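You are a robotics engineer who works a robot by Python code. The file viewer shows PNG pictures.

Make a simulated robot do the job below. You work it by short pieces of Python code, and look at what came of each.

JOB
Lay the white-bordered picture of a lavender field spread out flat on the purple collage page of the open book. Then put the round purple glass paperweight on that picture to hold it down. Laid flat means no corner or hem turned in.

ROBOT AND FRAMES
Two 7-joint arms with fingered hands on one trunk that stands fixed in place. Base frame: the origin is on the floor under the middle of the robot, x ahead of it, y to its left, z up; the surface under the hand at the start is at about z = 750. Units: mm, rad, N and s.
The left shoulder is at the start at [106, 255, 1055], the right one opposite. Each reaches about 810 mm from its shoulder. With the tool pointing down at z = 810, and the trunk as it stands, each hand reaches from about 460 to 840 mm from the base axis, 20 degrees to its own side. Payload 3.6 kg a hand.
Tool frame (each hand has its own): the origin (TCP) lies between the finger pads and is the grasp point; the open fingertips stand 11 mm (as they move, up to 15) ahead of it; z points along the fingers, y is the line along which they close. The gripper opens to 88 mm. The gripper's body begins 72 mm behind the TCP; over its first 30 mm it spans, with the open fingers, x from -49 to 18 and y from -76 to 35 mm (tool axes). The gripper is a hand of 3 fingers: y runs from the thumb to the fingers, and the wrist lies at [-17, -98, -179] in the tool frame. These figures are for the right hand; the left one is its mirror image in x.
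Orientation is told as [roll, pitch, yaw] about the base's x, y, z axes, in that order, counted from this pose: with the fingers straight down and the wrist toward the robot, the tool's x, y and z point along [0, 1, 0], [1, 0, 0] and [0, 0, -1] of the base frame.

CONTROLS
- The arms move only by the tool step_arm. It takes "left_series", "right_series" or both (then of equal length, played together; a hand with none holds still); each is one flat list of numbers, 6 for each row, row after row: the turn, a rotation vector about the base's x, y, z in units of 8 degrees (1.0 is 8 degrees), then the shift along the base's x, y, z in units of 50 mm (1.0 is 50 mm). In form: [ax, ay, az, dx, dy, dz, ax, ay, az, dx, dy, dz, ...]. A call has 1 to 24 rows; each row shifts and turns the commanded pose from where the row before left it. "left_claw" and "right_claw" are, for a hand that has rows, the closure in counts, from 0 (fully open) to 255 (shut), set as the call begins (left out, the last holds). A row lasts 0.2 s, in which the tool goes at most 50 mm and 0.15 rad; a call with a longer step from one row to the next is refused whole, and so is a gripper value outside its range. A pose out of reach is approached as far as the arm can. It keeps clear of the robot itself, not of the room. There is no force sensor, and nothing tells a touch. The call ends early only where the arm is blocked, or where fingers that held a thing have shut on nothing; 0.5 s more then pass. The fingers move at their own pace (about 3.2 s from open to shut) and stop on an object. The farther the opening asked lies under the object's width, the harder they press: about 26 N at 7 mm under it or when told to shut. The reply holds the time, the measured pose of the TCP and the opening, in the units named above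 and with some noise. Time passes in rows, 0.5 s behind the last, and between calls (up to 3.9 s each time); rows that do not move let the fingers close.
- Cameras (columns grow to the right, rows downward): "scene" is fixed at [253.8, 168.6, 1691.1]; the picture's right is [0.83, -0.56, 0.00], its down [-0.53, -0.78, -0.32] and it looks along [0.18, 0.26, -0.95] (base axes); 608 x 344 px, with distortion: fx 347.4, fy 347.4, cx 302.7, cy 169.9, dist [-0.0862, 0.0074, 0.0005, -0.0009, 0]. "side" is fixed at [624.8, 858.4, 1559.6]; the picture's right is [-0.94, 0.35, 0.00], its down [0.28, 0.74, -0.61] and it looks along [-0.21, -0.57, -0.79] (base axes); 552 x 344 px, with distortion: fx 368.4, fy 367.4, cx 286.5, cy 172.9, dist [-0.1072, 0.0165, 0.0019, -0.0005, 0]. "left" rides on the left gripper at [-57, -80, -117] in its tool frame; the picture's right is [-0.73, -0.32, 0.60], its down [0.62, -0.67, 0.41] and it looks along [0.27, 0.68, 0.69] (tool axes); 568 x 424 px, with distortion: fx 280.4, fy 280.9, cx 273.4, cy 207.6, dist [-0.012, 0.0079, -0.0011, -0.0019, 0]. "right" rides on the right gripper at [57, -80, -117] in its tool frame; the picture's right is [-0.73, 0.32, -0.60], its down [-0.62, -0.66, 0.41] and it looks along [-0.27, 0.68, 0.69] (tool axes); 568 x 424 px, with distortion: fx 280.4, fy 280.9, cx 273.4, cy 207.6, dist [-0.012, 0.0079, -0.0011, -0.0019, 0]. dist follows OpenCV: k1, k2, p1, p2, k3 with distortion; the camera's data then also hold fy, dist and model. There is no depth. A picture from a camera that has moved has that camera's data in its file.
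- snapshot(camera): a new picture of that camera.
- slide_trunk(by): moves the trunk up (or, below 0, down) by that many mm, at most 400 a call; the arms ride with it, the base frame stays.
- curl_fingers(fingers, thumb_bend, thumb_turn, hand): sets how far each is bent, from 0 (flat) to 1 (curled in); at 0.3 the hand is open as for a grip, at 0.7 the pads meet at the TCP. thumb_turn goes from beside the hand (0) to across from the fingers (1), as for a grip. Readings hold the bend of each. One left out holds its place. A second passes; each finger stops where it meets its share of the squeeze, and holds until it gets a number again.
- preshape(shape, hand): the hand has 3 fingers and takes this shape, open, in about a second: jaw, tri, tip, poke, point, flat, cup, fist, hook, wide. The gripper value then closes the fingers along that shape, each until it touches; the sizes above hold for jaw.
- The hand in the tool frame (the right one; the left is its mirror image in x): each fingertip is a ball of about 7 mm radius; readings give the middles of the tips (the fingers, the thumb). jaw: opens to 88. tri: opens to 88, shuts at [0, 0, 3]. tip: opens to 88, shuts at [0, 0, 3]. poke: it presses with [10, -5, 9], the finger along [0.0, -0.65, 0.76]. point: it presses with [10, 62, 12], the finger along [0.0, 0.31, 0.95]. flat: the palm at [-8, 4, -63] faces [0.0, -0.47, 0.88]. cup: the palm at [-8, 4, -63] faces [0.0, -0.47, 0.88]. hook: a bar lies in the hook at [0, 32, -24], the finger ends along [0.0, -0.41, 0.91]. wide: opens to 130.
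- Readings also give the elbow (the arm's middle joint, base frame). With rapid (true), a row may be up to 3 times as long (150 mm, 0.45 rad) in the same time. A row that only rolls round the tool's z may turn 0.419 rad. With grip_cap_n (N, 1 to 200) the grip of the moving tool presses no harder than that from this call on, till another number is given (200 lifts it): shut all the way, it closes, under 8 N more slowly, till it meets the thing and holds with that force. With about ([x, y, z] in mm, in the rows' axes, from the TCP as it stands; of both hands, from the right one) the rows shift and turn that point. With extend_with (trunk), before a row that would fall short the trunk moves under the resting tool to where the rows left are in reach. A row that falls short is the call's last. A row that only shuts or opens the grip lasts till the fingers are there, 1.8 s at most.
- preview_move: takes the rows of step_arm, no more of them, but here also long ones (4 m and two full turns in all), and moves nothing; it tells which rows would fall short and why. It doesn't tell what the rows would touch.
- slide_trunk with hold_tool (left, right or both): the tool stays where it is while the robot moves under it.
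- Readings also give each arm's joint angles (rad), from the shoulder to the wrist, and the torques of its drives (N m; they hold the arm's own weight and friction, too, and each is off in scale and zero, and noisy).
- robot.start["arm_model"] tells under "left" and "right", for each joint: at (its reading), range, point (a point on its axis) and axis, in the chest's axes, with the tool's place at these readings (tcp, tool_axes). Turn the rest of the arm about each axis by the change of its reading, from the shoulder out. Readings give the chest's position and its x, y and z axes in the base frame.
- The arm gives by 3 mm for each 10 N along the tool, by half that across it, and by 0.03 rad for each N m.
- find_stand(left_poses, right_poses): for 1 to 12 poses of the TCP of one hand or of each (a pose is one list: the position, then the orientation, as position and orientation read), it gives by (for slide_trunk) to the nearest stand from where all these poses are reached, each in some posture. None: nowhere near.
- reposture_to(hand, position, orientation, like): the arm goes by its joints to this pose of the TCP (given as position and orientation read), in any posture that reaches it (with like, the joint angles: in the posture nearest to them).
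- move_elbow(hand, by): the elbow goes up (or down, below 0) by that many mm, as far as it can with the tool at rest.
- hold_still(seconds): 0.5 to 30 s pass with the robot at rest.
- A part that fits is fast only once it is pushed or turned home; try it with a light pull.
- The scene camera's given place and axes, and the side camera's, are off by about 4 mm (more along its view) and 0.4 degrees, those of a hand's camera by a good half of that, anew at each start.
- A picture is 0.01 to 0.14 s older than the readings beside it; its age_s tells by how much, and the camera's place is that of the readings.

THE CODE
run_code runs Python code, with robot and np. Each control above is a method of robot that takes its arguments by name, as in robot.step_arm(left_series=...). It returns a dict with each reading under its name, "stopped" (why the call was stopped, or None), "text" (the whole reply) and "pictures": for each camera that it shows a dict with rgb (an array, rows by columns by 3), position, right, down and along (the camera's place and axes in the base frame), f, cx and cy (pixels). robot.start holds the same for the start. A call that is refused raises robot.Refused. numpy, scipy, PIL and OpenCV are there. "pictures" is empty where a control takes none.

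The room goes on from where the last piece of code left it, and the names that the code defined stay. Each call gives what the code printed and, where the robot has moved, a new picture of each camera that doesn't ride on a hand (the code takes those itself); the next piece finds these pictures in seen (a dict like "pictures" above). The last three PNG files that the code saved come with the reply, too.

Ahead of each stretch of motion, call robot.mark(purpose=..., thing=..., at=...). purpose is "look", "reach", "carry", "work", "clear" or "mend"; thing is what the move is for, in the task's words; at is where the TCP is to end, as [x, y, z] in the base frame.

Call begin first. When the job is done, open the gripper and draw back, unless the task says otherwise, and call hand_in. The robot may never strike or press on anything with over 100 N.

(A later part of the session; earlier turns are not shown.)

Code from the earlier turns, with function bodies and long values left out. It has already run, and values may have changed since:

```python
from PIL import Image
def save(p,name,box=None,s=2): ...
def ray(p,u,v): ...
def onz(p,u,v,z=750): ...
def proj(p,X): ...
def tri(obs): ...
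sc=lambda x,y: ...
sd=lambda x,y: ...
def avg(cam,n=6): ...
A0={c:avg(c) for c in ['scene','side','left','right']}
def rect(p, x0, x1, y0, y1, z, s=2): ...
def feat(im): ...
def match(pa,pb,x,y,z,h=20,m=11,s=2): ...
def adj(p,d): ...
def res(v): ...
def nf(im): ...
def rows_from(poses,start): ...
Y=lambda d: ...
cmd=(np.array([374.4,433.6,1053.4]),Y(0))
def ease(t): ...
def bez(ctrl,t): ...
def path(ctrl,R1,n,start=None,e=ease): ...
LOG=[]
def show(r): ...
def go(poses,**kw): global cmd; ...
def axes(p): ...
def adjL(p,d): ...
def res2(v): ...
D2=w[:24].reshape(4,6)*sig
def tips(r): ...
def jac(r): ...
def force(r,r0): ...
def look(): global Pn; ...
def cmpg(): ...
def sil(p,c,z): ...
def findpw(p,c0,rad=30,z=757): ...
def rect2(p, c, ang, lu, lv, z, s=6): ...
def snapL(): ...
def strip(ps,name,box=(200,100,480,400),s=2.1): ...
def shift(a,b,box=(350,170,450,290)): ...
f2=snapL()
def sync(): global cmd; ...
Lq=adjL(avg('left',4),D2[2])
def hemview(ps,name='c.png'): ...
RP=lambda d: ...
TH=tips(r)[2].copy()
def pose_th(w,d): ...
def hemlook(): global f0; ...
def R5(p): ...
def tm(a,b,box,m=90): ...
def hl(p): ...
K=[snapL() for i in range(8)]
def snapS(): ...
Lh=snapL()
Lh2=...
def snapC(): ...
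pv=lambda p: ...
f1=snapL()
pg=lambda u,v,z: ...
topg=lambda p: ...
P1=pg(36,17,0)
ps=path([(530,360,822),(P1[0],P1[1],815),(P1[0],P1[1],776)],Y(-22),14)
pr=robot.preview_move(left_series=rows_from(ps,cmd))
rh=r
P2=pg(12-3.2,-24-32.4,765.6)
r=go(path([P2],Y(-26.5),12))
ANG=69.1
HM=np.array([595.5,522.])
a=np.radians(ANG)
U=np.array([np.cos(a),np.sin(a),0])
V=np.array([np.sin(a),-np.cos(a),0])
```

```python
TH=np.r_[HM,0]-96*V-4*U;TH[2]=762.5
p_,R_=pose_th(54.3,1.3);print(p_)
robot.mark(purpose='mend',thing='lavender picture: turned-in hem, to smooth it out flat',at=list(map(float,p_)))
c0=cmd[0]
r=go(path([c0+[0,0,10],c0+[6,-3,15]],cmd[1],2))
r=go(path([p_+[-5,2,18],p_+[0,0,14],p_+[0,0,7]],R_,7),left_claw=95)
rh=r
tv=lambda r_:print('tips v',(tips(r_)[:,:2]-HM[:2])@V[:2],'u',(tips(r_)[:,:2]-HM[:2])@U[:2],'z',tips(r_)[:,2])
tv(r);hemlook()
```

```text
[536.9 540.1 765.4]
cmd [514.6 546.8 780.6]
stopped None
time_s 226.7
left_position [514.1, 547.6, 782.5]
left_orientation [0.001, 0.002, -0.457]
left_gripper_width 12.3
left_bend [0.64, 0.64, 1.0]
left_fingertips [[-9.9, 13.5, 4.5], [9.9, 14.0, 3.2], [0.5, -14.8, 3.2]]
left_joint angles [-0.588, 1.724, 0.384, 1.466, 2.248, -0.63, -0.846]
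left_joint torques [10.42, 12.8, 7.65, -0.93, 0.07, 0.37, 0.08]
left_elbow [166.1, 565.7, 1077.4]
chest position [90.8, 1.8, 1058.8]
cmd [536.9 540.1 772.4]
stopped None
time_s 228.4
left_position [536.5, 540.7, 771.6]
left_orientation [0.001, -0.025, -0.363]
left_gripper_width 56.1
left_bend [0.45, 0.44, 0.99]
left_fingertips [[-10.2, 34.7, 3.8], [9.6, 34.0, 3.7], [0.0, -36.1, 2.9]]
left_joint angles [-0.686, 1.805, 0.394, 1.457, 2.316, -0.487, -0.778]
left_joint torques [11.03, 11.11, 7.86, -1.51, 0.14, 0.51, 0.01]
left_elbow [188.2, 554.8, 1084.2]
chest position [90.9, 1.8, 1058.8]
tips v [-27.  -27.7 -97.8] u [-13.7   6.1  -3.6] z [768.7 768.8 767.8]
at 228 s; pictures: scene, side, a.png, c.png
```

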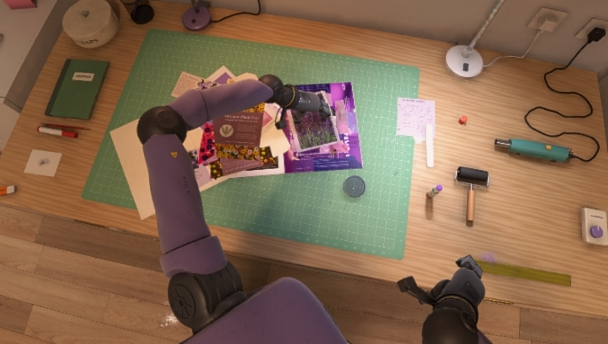

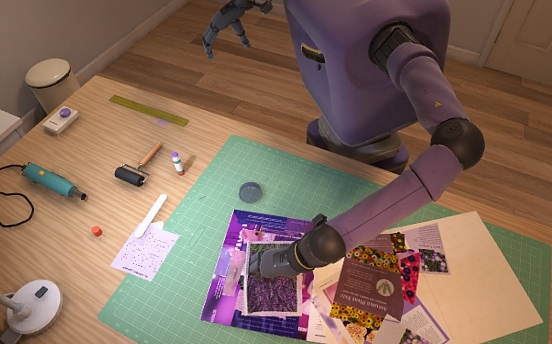

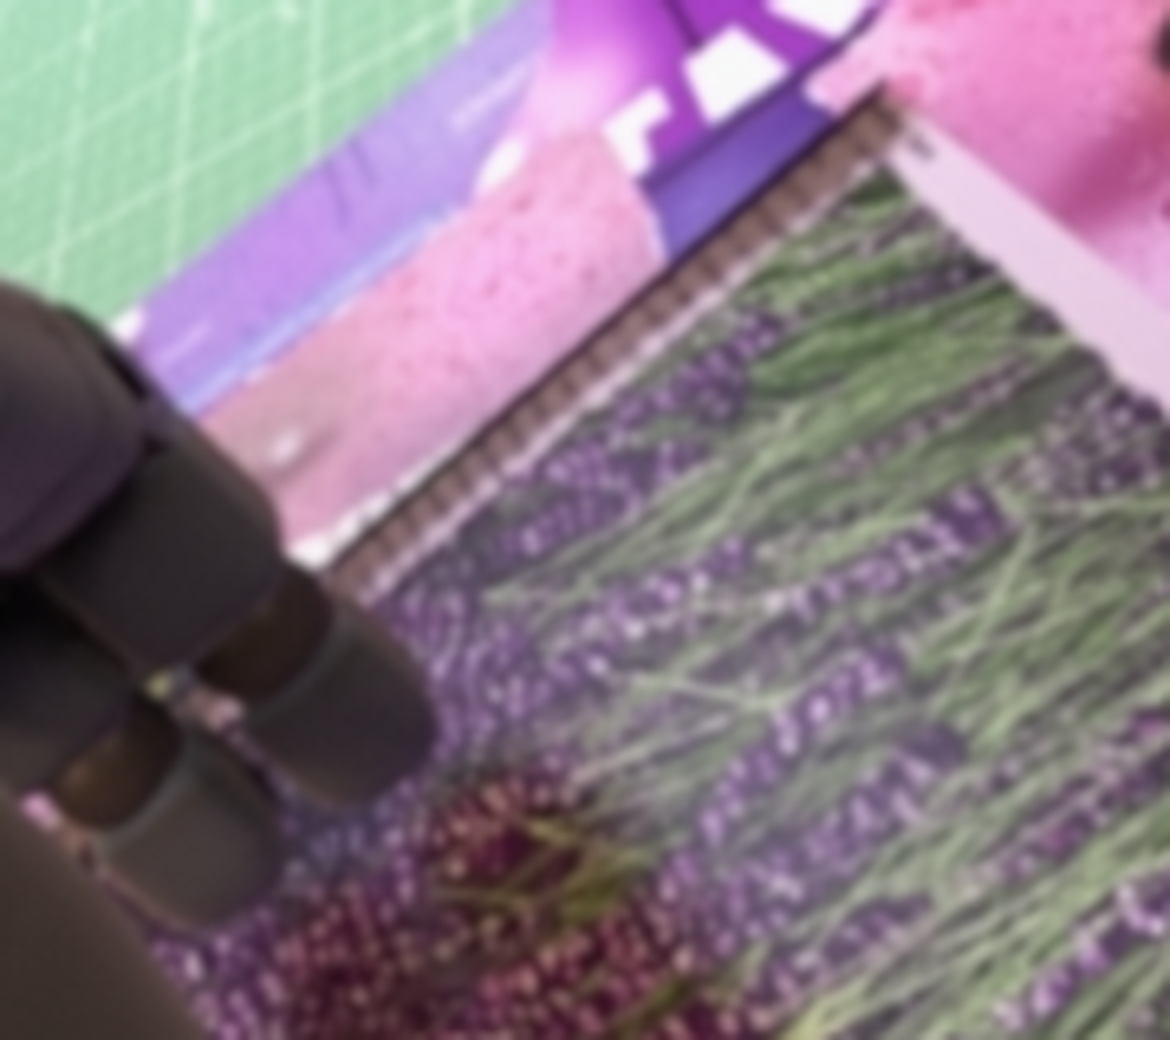

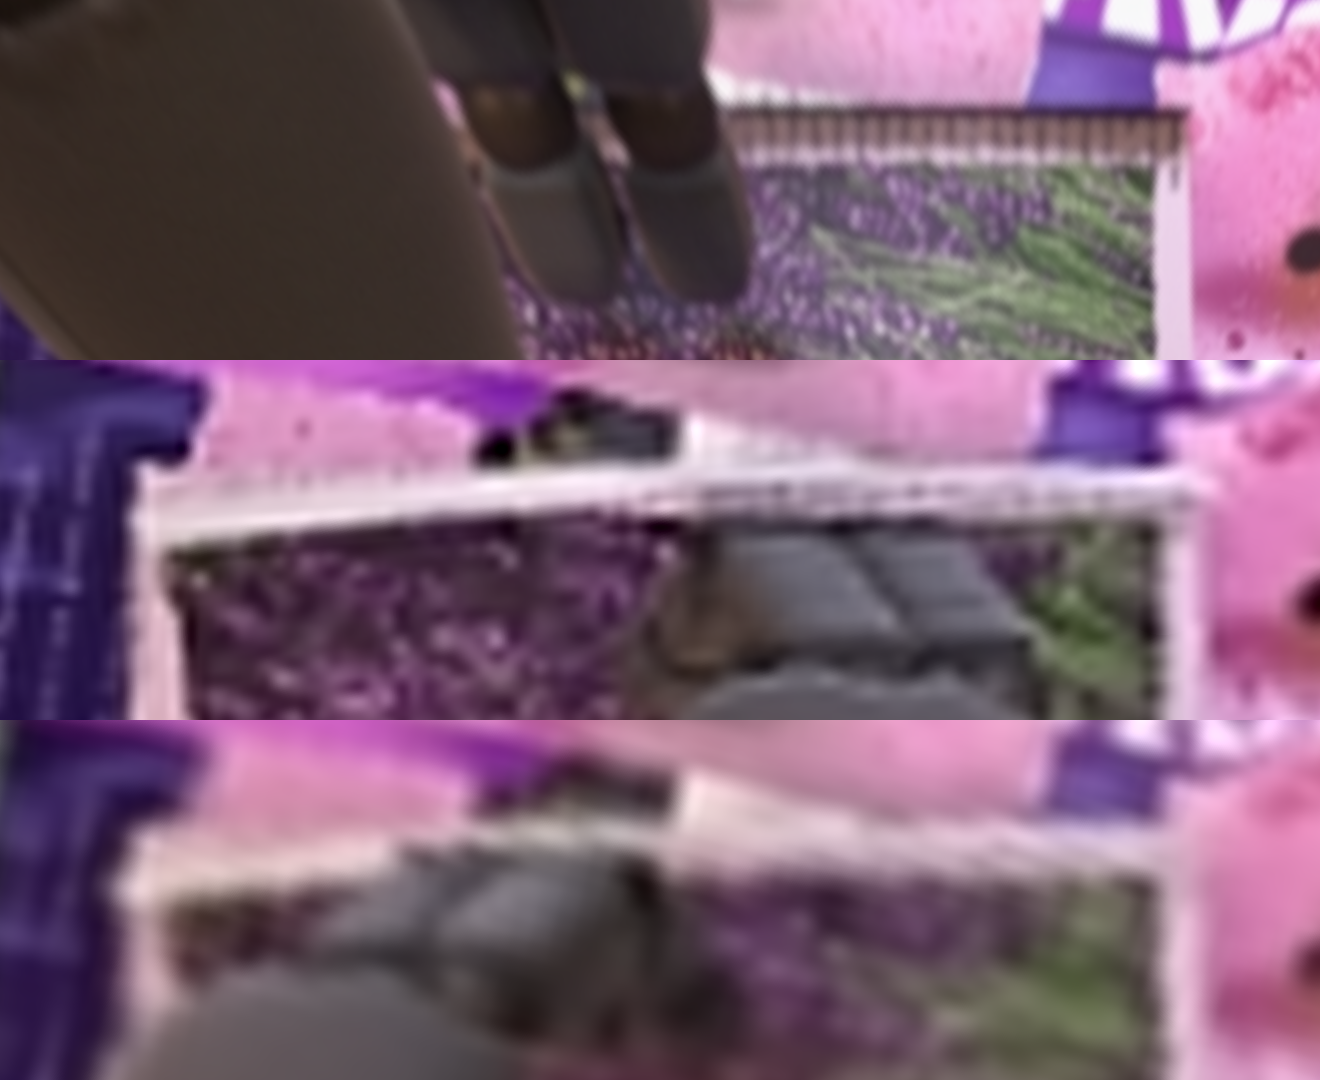

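```python
TH[2]=762.8
r=go(path([pose_th(55.5,1.8)[0]],RP(1.8),2));tv(r);print('F',force(r,rh))
r=go([pose_th(w,d) for w,d in [(60,1.8),(64.3,1.8),(68.5,1.8),(72.5,1.8)]],left_claw=45);tv(r);print('F',force(r,rh))
r=go([pose_th(w,d) for w,d in [(77,2.2),(81,2.8)]],left_claw=20);tv(r);print('F',force(r,rh))
hemlook()
```

```text
cmd [537.4 539.9 766. ]
stopped None
time_s 229.1
left_position [535.5, 540.1, 767.9]
left_orientation [0.003, -0.025, -0.363]
left_gripper_width 56.3
left_bend [0.45, 0.44, 0.99]
left_fingertips [[-10.2, 34.7, 3.8], [9.6, 34.0, 3.7], [-0.3, -36.8, 3.7]]
left_joint angles [-0.717, 1.81, 0.412, 1.45, 2.335, -0.476, -0.796]
left_joint torques [9.76, 11.45, 6.53, -1.53, 0.1, 0.35, 0.04]
left_elbow [191.1, 554.1, 1085.3]
chest position [90.7, 1.6, 1058.9]
tips v [-27.7 -28.4 -99.2] u [-14.6   5.2  -4.8] z [764.9 765.1 763.3]
F [-0.3  0.   3.1]
cmd [545.4 536.9 766.3]
stopped None
time_s 230.3
left_position [544.9, 538.0, 766.4]
left_orientation [0.002, -0.024, -0.362]
left_gripper_width 75.2
left_bend [0.37, 0.35, 0.98]
left_fingertips [[-10.0, 42.5, 3.6], [10.5, 43.1, 4.1], [-0.4, -46.4, 2.4]]
left_joint angles [-0.766, 1.841, 0.443, 1.428, 2.374, -0.468, -0.81]
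left_joint torques [11.88, 11.13, 6.69, -1.51, 0.04, 0.39, 0.09]
left_elbow [196.4, 552.5, 1085.6]
chest position [90.8, 1.7, 1058.8]
tips v [-10.4  -9.8 -99.3] u [-13.    7.5  -3.6] z [763.8 763.4 762.9]
F [ 1.1 -0.5  0. ]
cmd [549.3 535.4 767.3]
stopped None
time_s 231.3
left_position [548.4, 536.2, 768.1]
left_orientation [0.0, -0.045, -0.362]
left_gripper_width 82.2
left_bend [0.34, 0.32, 0.97]
left_fingertips [[-9.6, 46.1, 3.7], [10.1, 47.2, 4.2], [-1.2, -50.2, 2.6]]
left_joint angles [-0.792, 1.836, 0.476, 1.419, 2.398, -0.461, -0.84]
left_joint torques [10.7, 9.3, 7.15, -1.42, 0.08, 0.48, 0.04]
left_elbow [200.0, 551.7, 1084.2]
chest position [90.9, 1.7, 1058.8]
tips v [ -2.8  -1.8 -99.1] u [-13.    6.7  -4.9] z [766.5 766.  763.2]
F [ 0.5 -0.5  1.1]
at 232 s; pictures: scene, side, a.png, c.png
```

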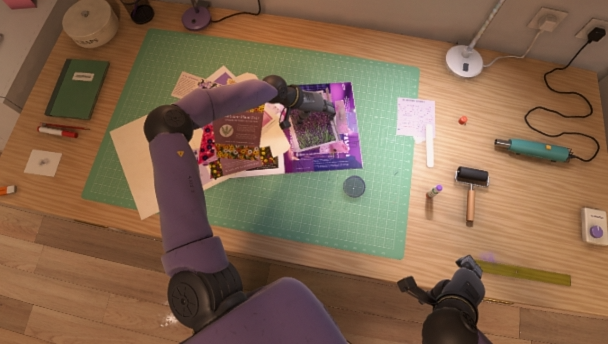

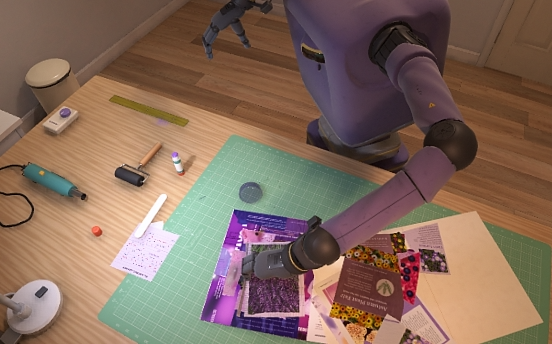

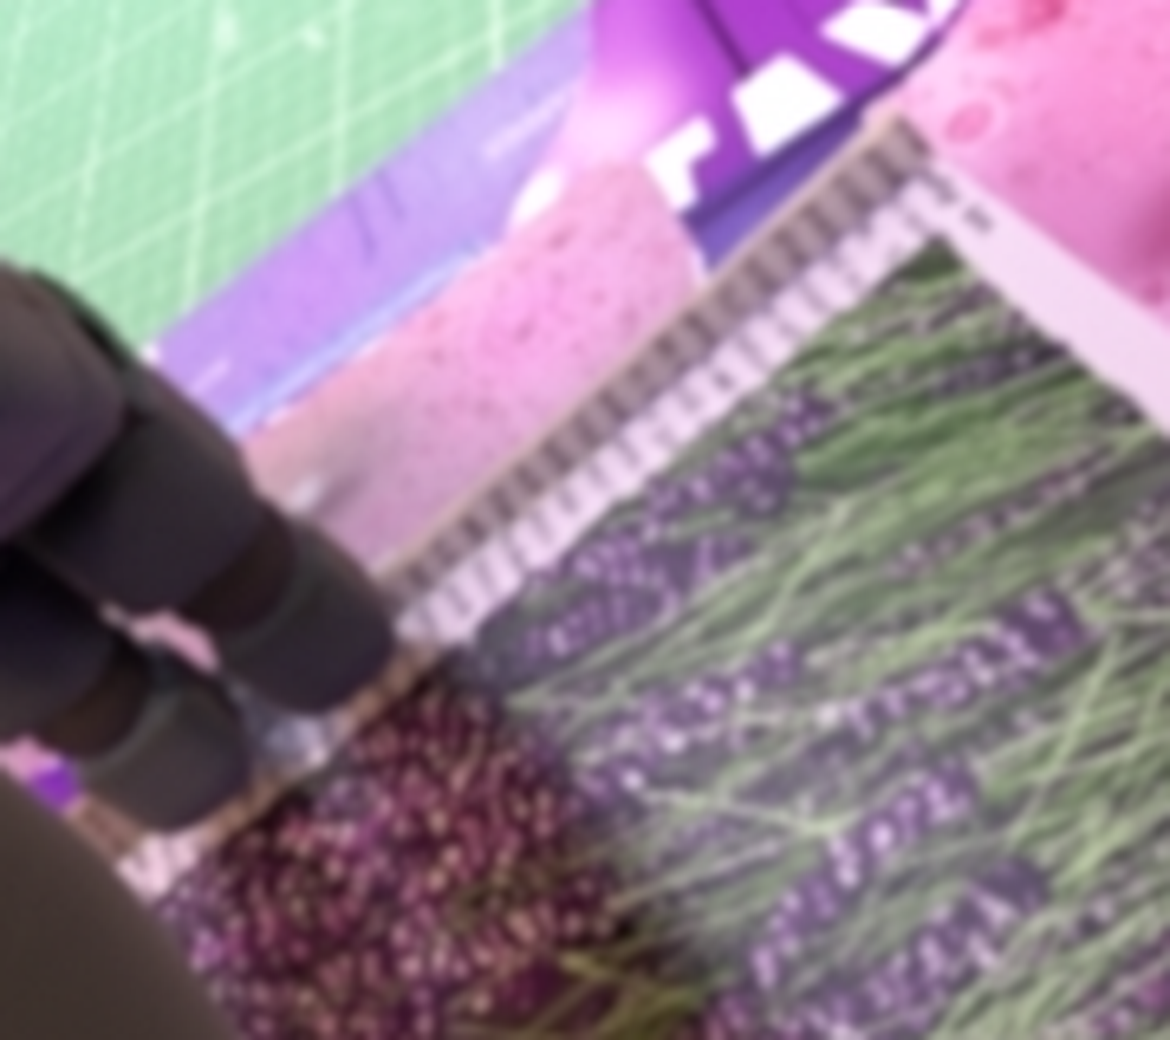

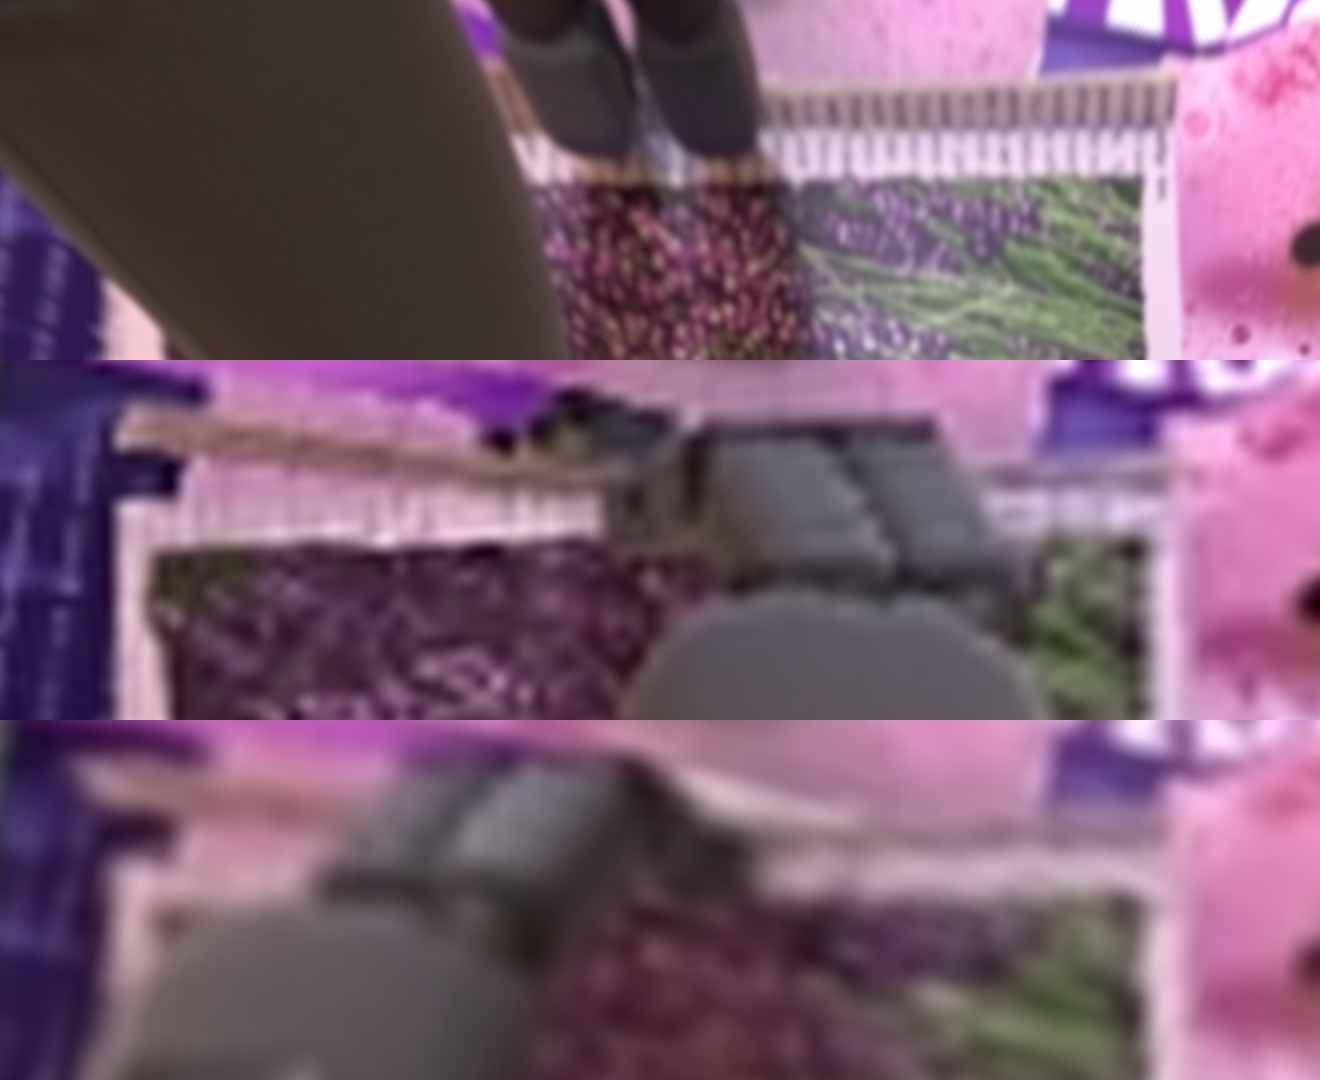

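```python
r=go([pose_th(w,d) for w,d in [(85,3.0),(89.5,2.6)]],left_claw=0);tv(r);print('F',force(r,rh))
hemlook()
```

```text
cmd [553.2 533.9 767.3]
stopped None
time_s 232.3
left_position [553.5, 534.3, 768.3]
left_orientation [0.0, -0.045, -0.362]
left_gripper_width 84.1
left_bend [0.3, 0.11, 0.98]
left_fingertips [[-9.8, 50.9, 3.8], [10.8, 51.0, 3.6], [0.1, -51.7, 0.6]]
left_joint angles [-0.813, 1.852, 0.49, 1.41, 2.416, -0.456, -0.845]
left_joint torques [12.03, 9.55, 7.45, -1.81, 0.12, 0.44, 0.04]
left_elbow [203.3, 551.4, 1083.9]
chest position [90.3, 1.0, 1058.9]
tips v [  7.4   7.5 -95.2] u [-13.2   7.4  -3.5] z [766.8 767.  765.4]
F [ 2.4 -1.2 -2.4]
at 232 s; pictures: scene, side, a.png, c.png
```

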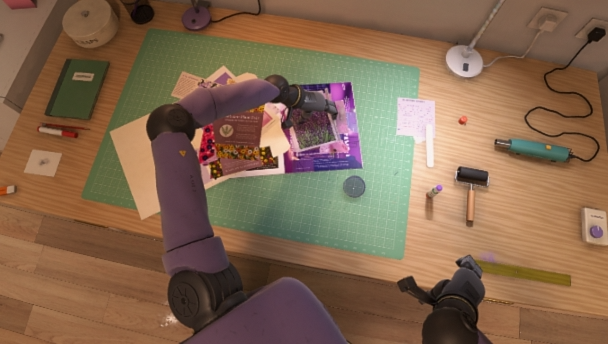

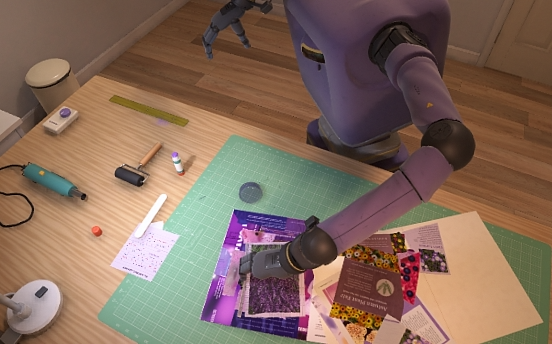

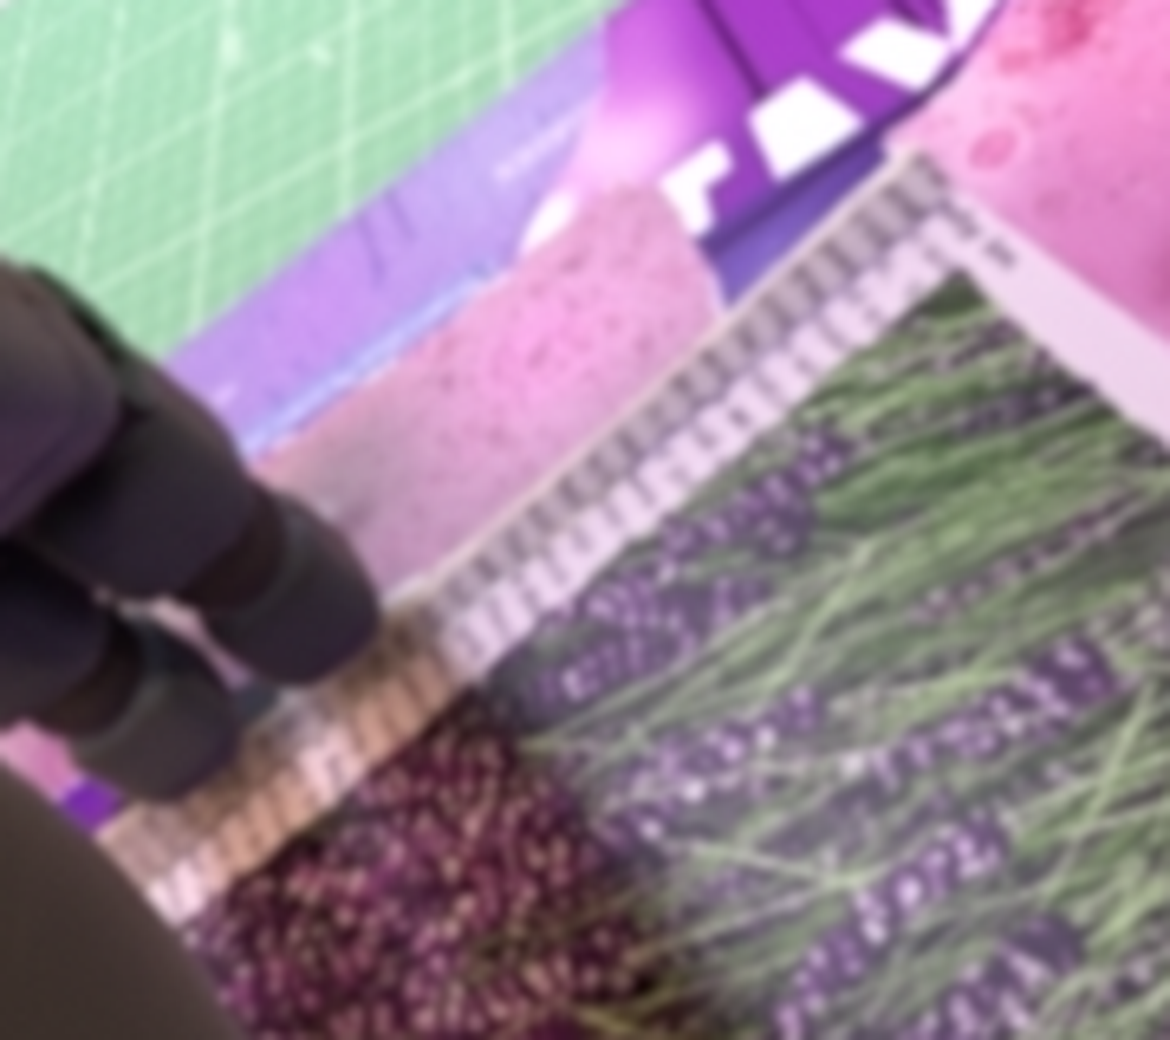

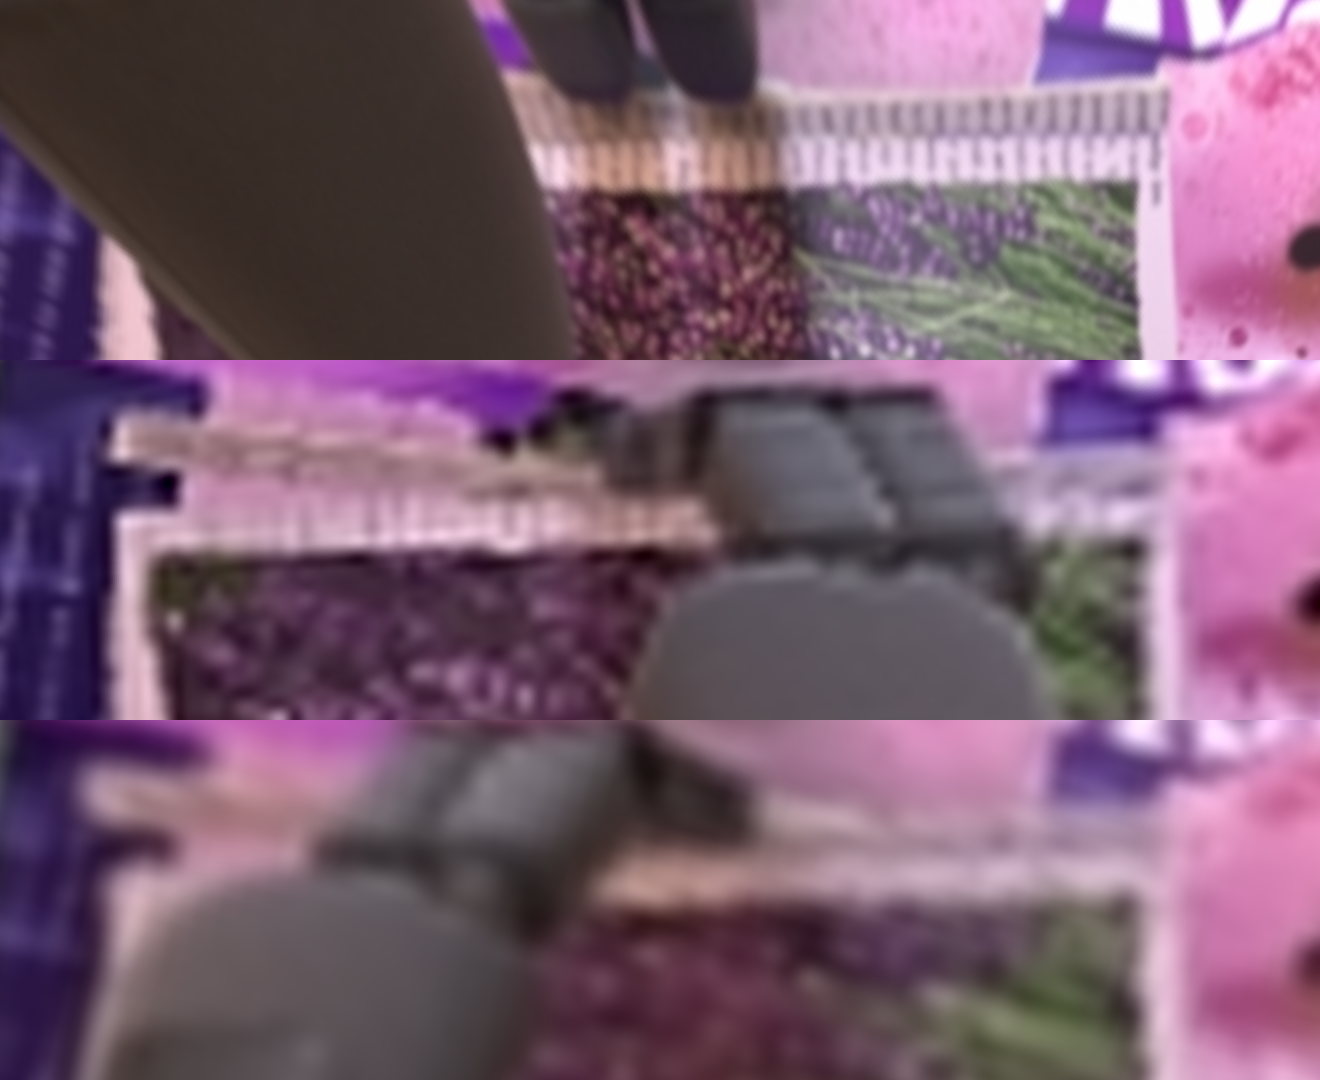

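```python
robot.mark(purpose='reach',thing='round purple glass paperweight',at=[521,305,764])
c0=cmd[0]
r=go(path([c0+[0,0,18],c0+[0,-3,30],c0+[-2,-18,40]],Y(-21),4))
hemlook();look()
Image.fromarray(np.hstack([pv(Pn['left']),pv(Pn['side'])])).save('b.png')
```

```text
cmd [551.2 515.9 807.3]
stopped None
time_s 233.5
left_position [550.6, 517.0, 807.7]
left_orientation [0.008, -0.003, -0.363]
left_gripper_width 84.0
left_bend [0.3, 0.1, 0.98]
left_fingertips [[-9.6, 51.5, 2.8], [9.8, 50.5, 2.6], [0.1, -51.7, 0.6]]
left_joint angles [-0.548, 1.883, 0.309, 1.515, 2.227, -0.513, -0.597]
left_joint torques [11.45, 13.41, 7.83, -1.81, 0.13, 0.46, 0.01]
left_elbow [196.7, 550.2, 1107.5]
chest position [90.1, 1.0, 1058.9]
at 234 s; pictures: scene, side, c.png, a.png, b.png
```

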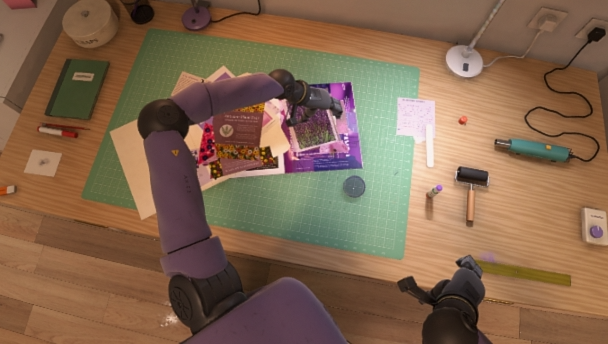

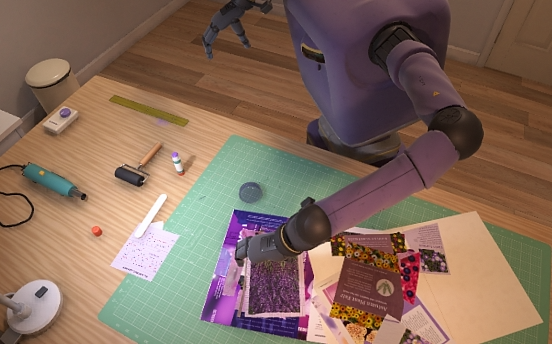

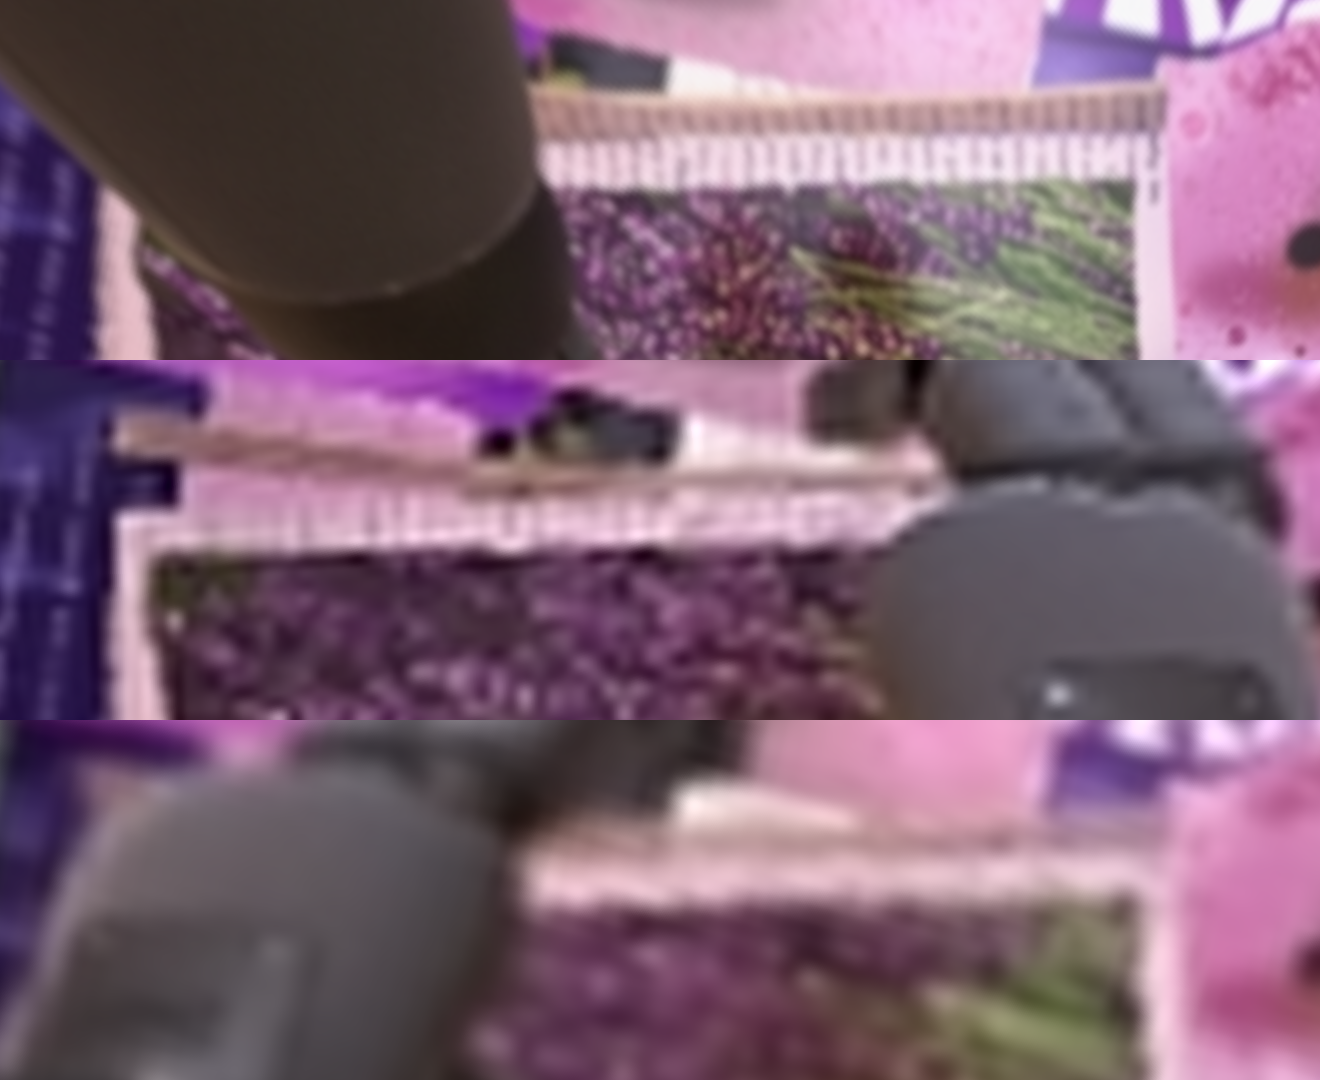

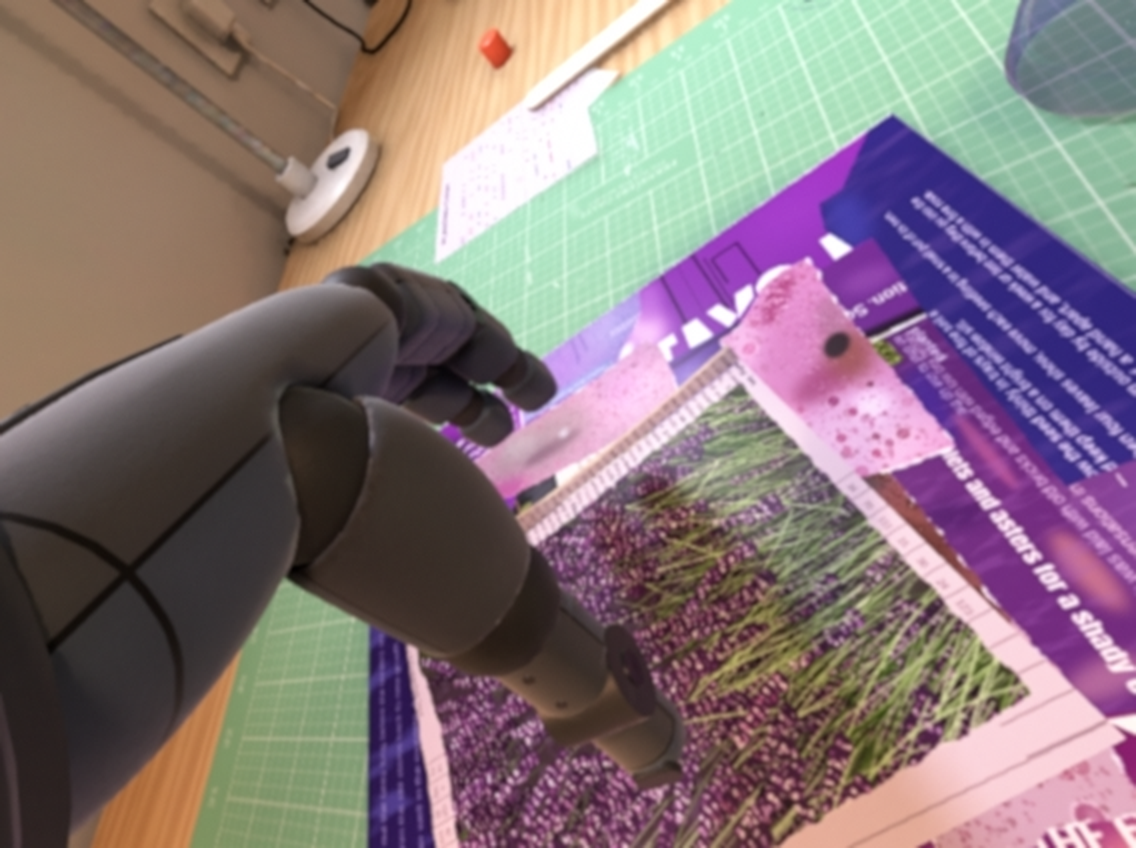

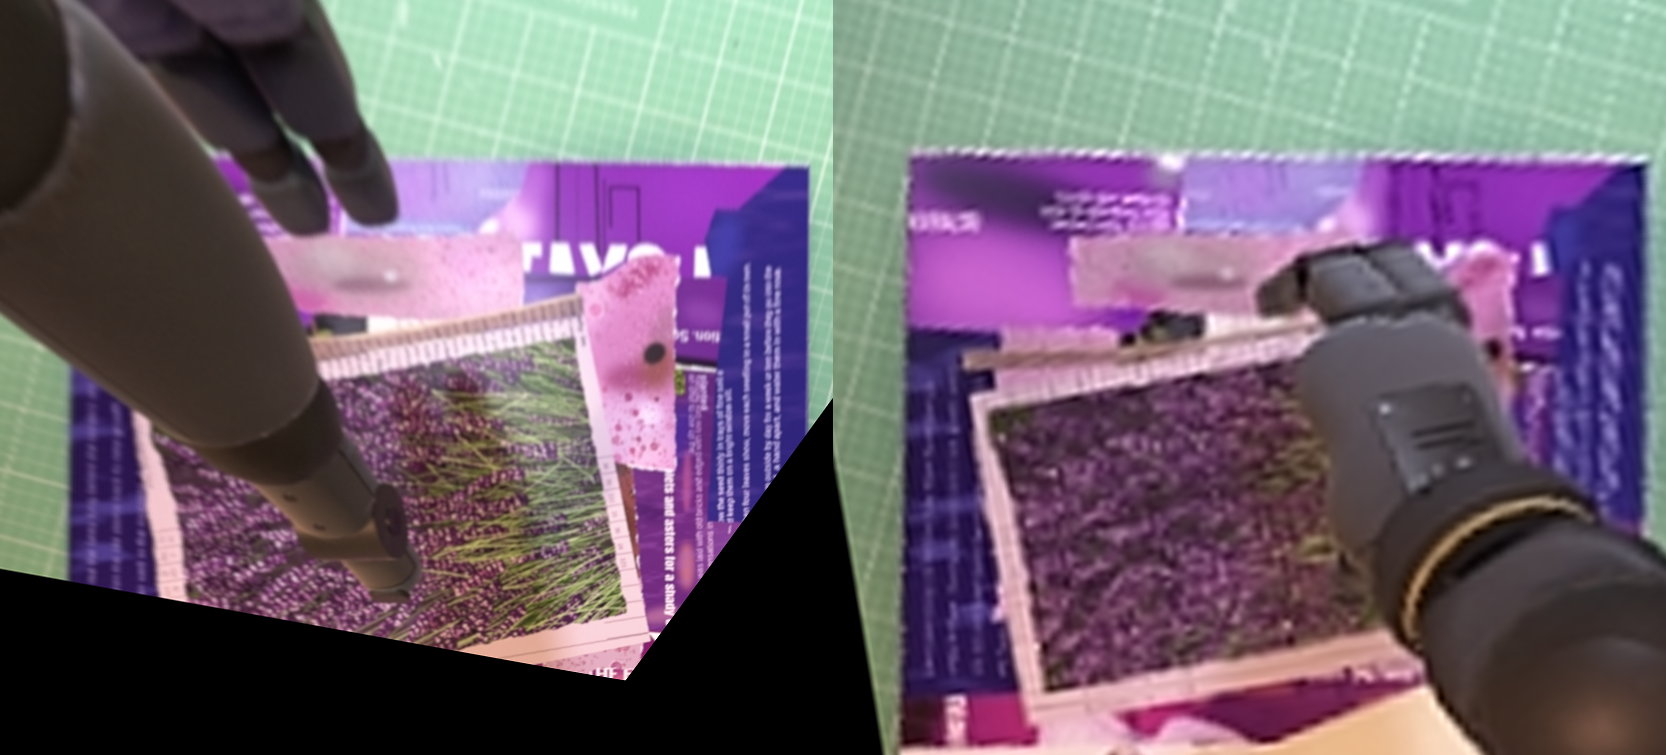

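```python
def ispic(v): return isinstance(v,dict) and 'rgb' in v
for k,v in list(globals().items()):
    if ispic(v): print(k,'pic',np.round(v['position']))
    elif isinstance(v,dict) and v and all(ispic(x) for x in v.values()): print(k,{a:np.round(b['position']).tolist() for a,b in v.items() if a=='left'},list(v))
    elif isinstance(v,list) and v and all(ispic(x) for x in v): print(k,'list',len(v),np.round(v[0]['position']))
Image.fromarray(np.hstack([rect(adj(A0[c],D2[i]),340,800,130,730,755,1.5) for i,c in enumerate(['scene','side'])])).save('b.png')
```

```text
seen {} ['scene', 'side']
P {'left': [295.0, 375.0, 1170.0]} ['scene', 'right', 'left', 'side']
b pic [543. 506. 886.]
A0 {'left': [295.0, 375.0, 1170.0]} ['scene', 'side', 'left', 'right']
L list 10 [543. 506. 886.]
C0 {'left': [295.0, 376.0, 1170.0]} ['scene', 'side', 'left', 'right']
A1 {'left': [472.0, 315.0, 903.0]} ['left', 'side']
L1 pic [473. 317. 904.]
p pic [423. 536. 885.]
C1 {'left': [296.0, 377.0, 1170.0]} ['scene', 'side', 'left', 'right']
Pn {'left': [456.0, 494.0, 924.0]} ['left', 'scene', 'side']
Ln pic [465. 562. 886.]
Sn pic [ 625.  855. 1556.]
Cn pic [ 255.  164. 1684.]
Lp pic [291. 353. 931.]
Cp pic [ 255.  164. 1684.]
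G0 pic [490. 517. 883.]
Lq pic [419. 496. 885.]
Sq pic [ 625.  855. 1556.]
G1 pic [311. 313. 882.]
Lh pic [499. 520. 930.]
Rq pic [ 396.   78. 1128.]
Cq pic [ 255.  164. 1684.]
f0 pic [456. 494. 924.]
f1 pic [500. 526. 902.]
f2 pic [510. 461. 885.]
f3 pic [510. 461. 885.]
f4 pic [510. 461. 885.]
fs list 7 [543. 506. 886.]
fa pic [543. 506. 886.]
gs list 4 [543. 506. 886.]
g1 list 2 [543. 506. 886.]
hs list 4 [543. 506. 886.]
W list 4 [543. 506. 886.]
W2 list 4 [543. 506. 886.]
Wend pic [543. 506. 886.]
Send pic [ 625.  855. 1556.]
K list 8 [423. 536. 885.]
K2 list 10 [423. 536. 885.]
S2 pic [ 625.  855. 1556.]
Lh2 pic [499. 527. 885.]
PWpic pic [421. 297. 932.]
at 234 s; pictures: b.png
```

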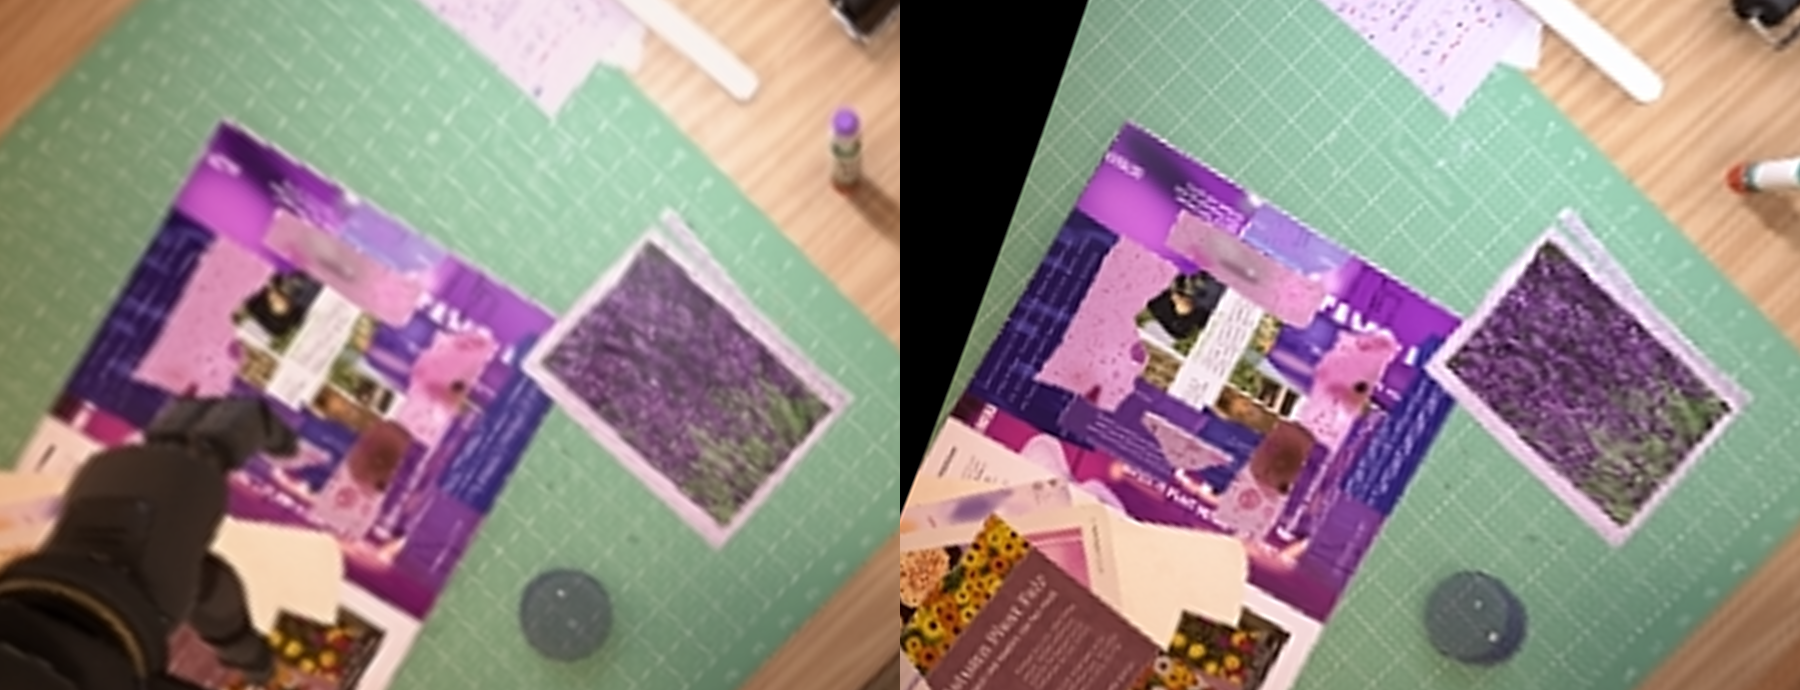

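```python
Image.fromarray(np.vstack([np.hstack([np.asarray(p['rgb']).astype(np.uint8) for p in row]) for row in [[Lh,f1,f2],[Lq,K[0],Lh2]]])).save('a.png')
a1=robot.snapshot(camera='left')['pictures']['left'];a2=robot.snapshot(camera='left')['pictures']['left'];print(a1.get('age_s'),a2.get('age_s'))
S8=adj(avg('side',8),D2[1]);R8=avg('right',4);C8=adj(avg('scene',6),D2[0])
hemview([Pn['left'],S8,C8,R8])
for p in [Pn['left'],S8,C8,R8]:
    d=p['position']-np.r_[HM,757.3];print(d@U,d@V,d[2])
save(R8,'b.png',None,2)
```

```text
0.084 0.084
-75.65262639833183 -120.21944993387079 166.52781872864136
322.21836596018966 -90.95061822246849 798.7959804040636
-455.55568937260614 -190.75804694717158 927.0201872217074
-488.2065800963772 -26.58749989374014 370.29999999999995
at 234 s; pictures: a.png, c.png, b.png
```

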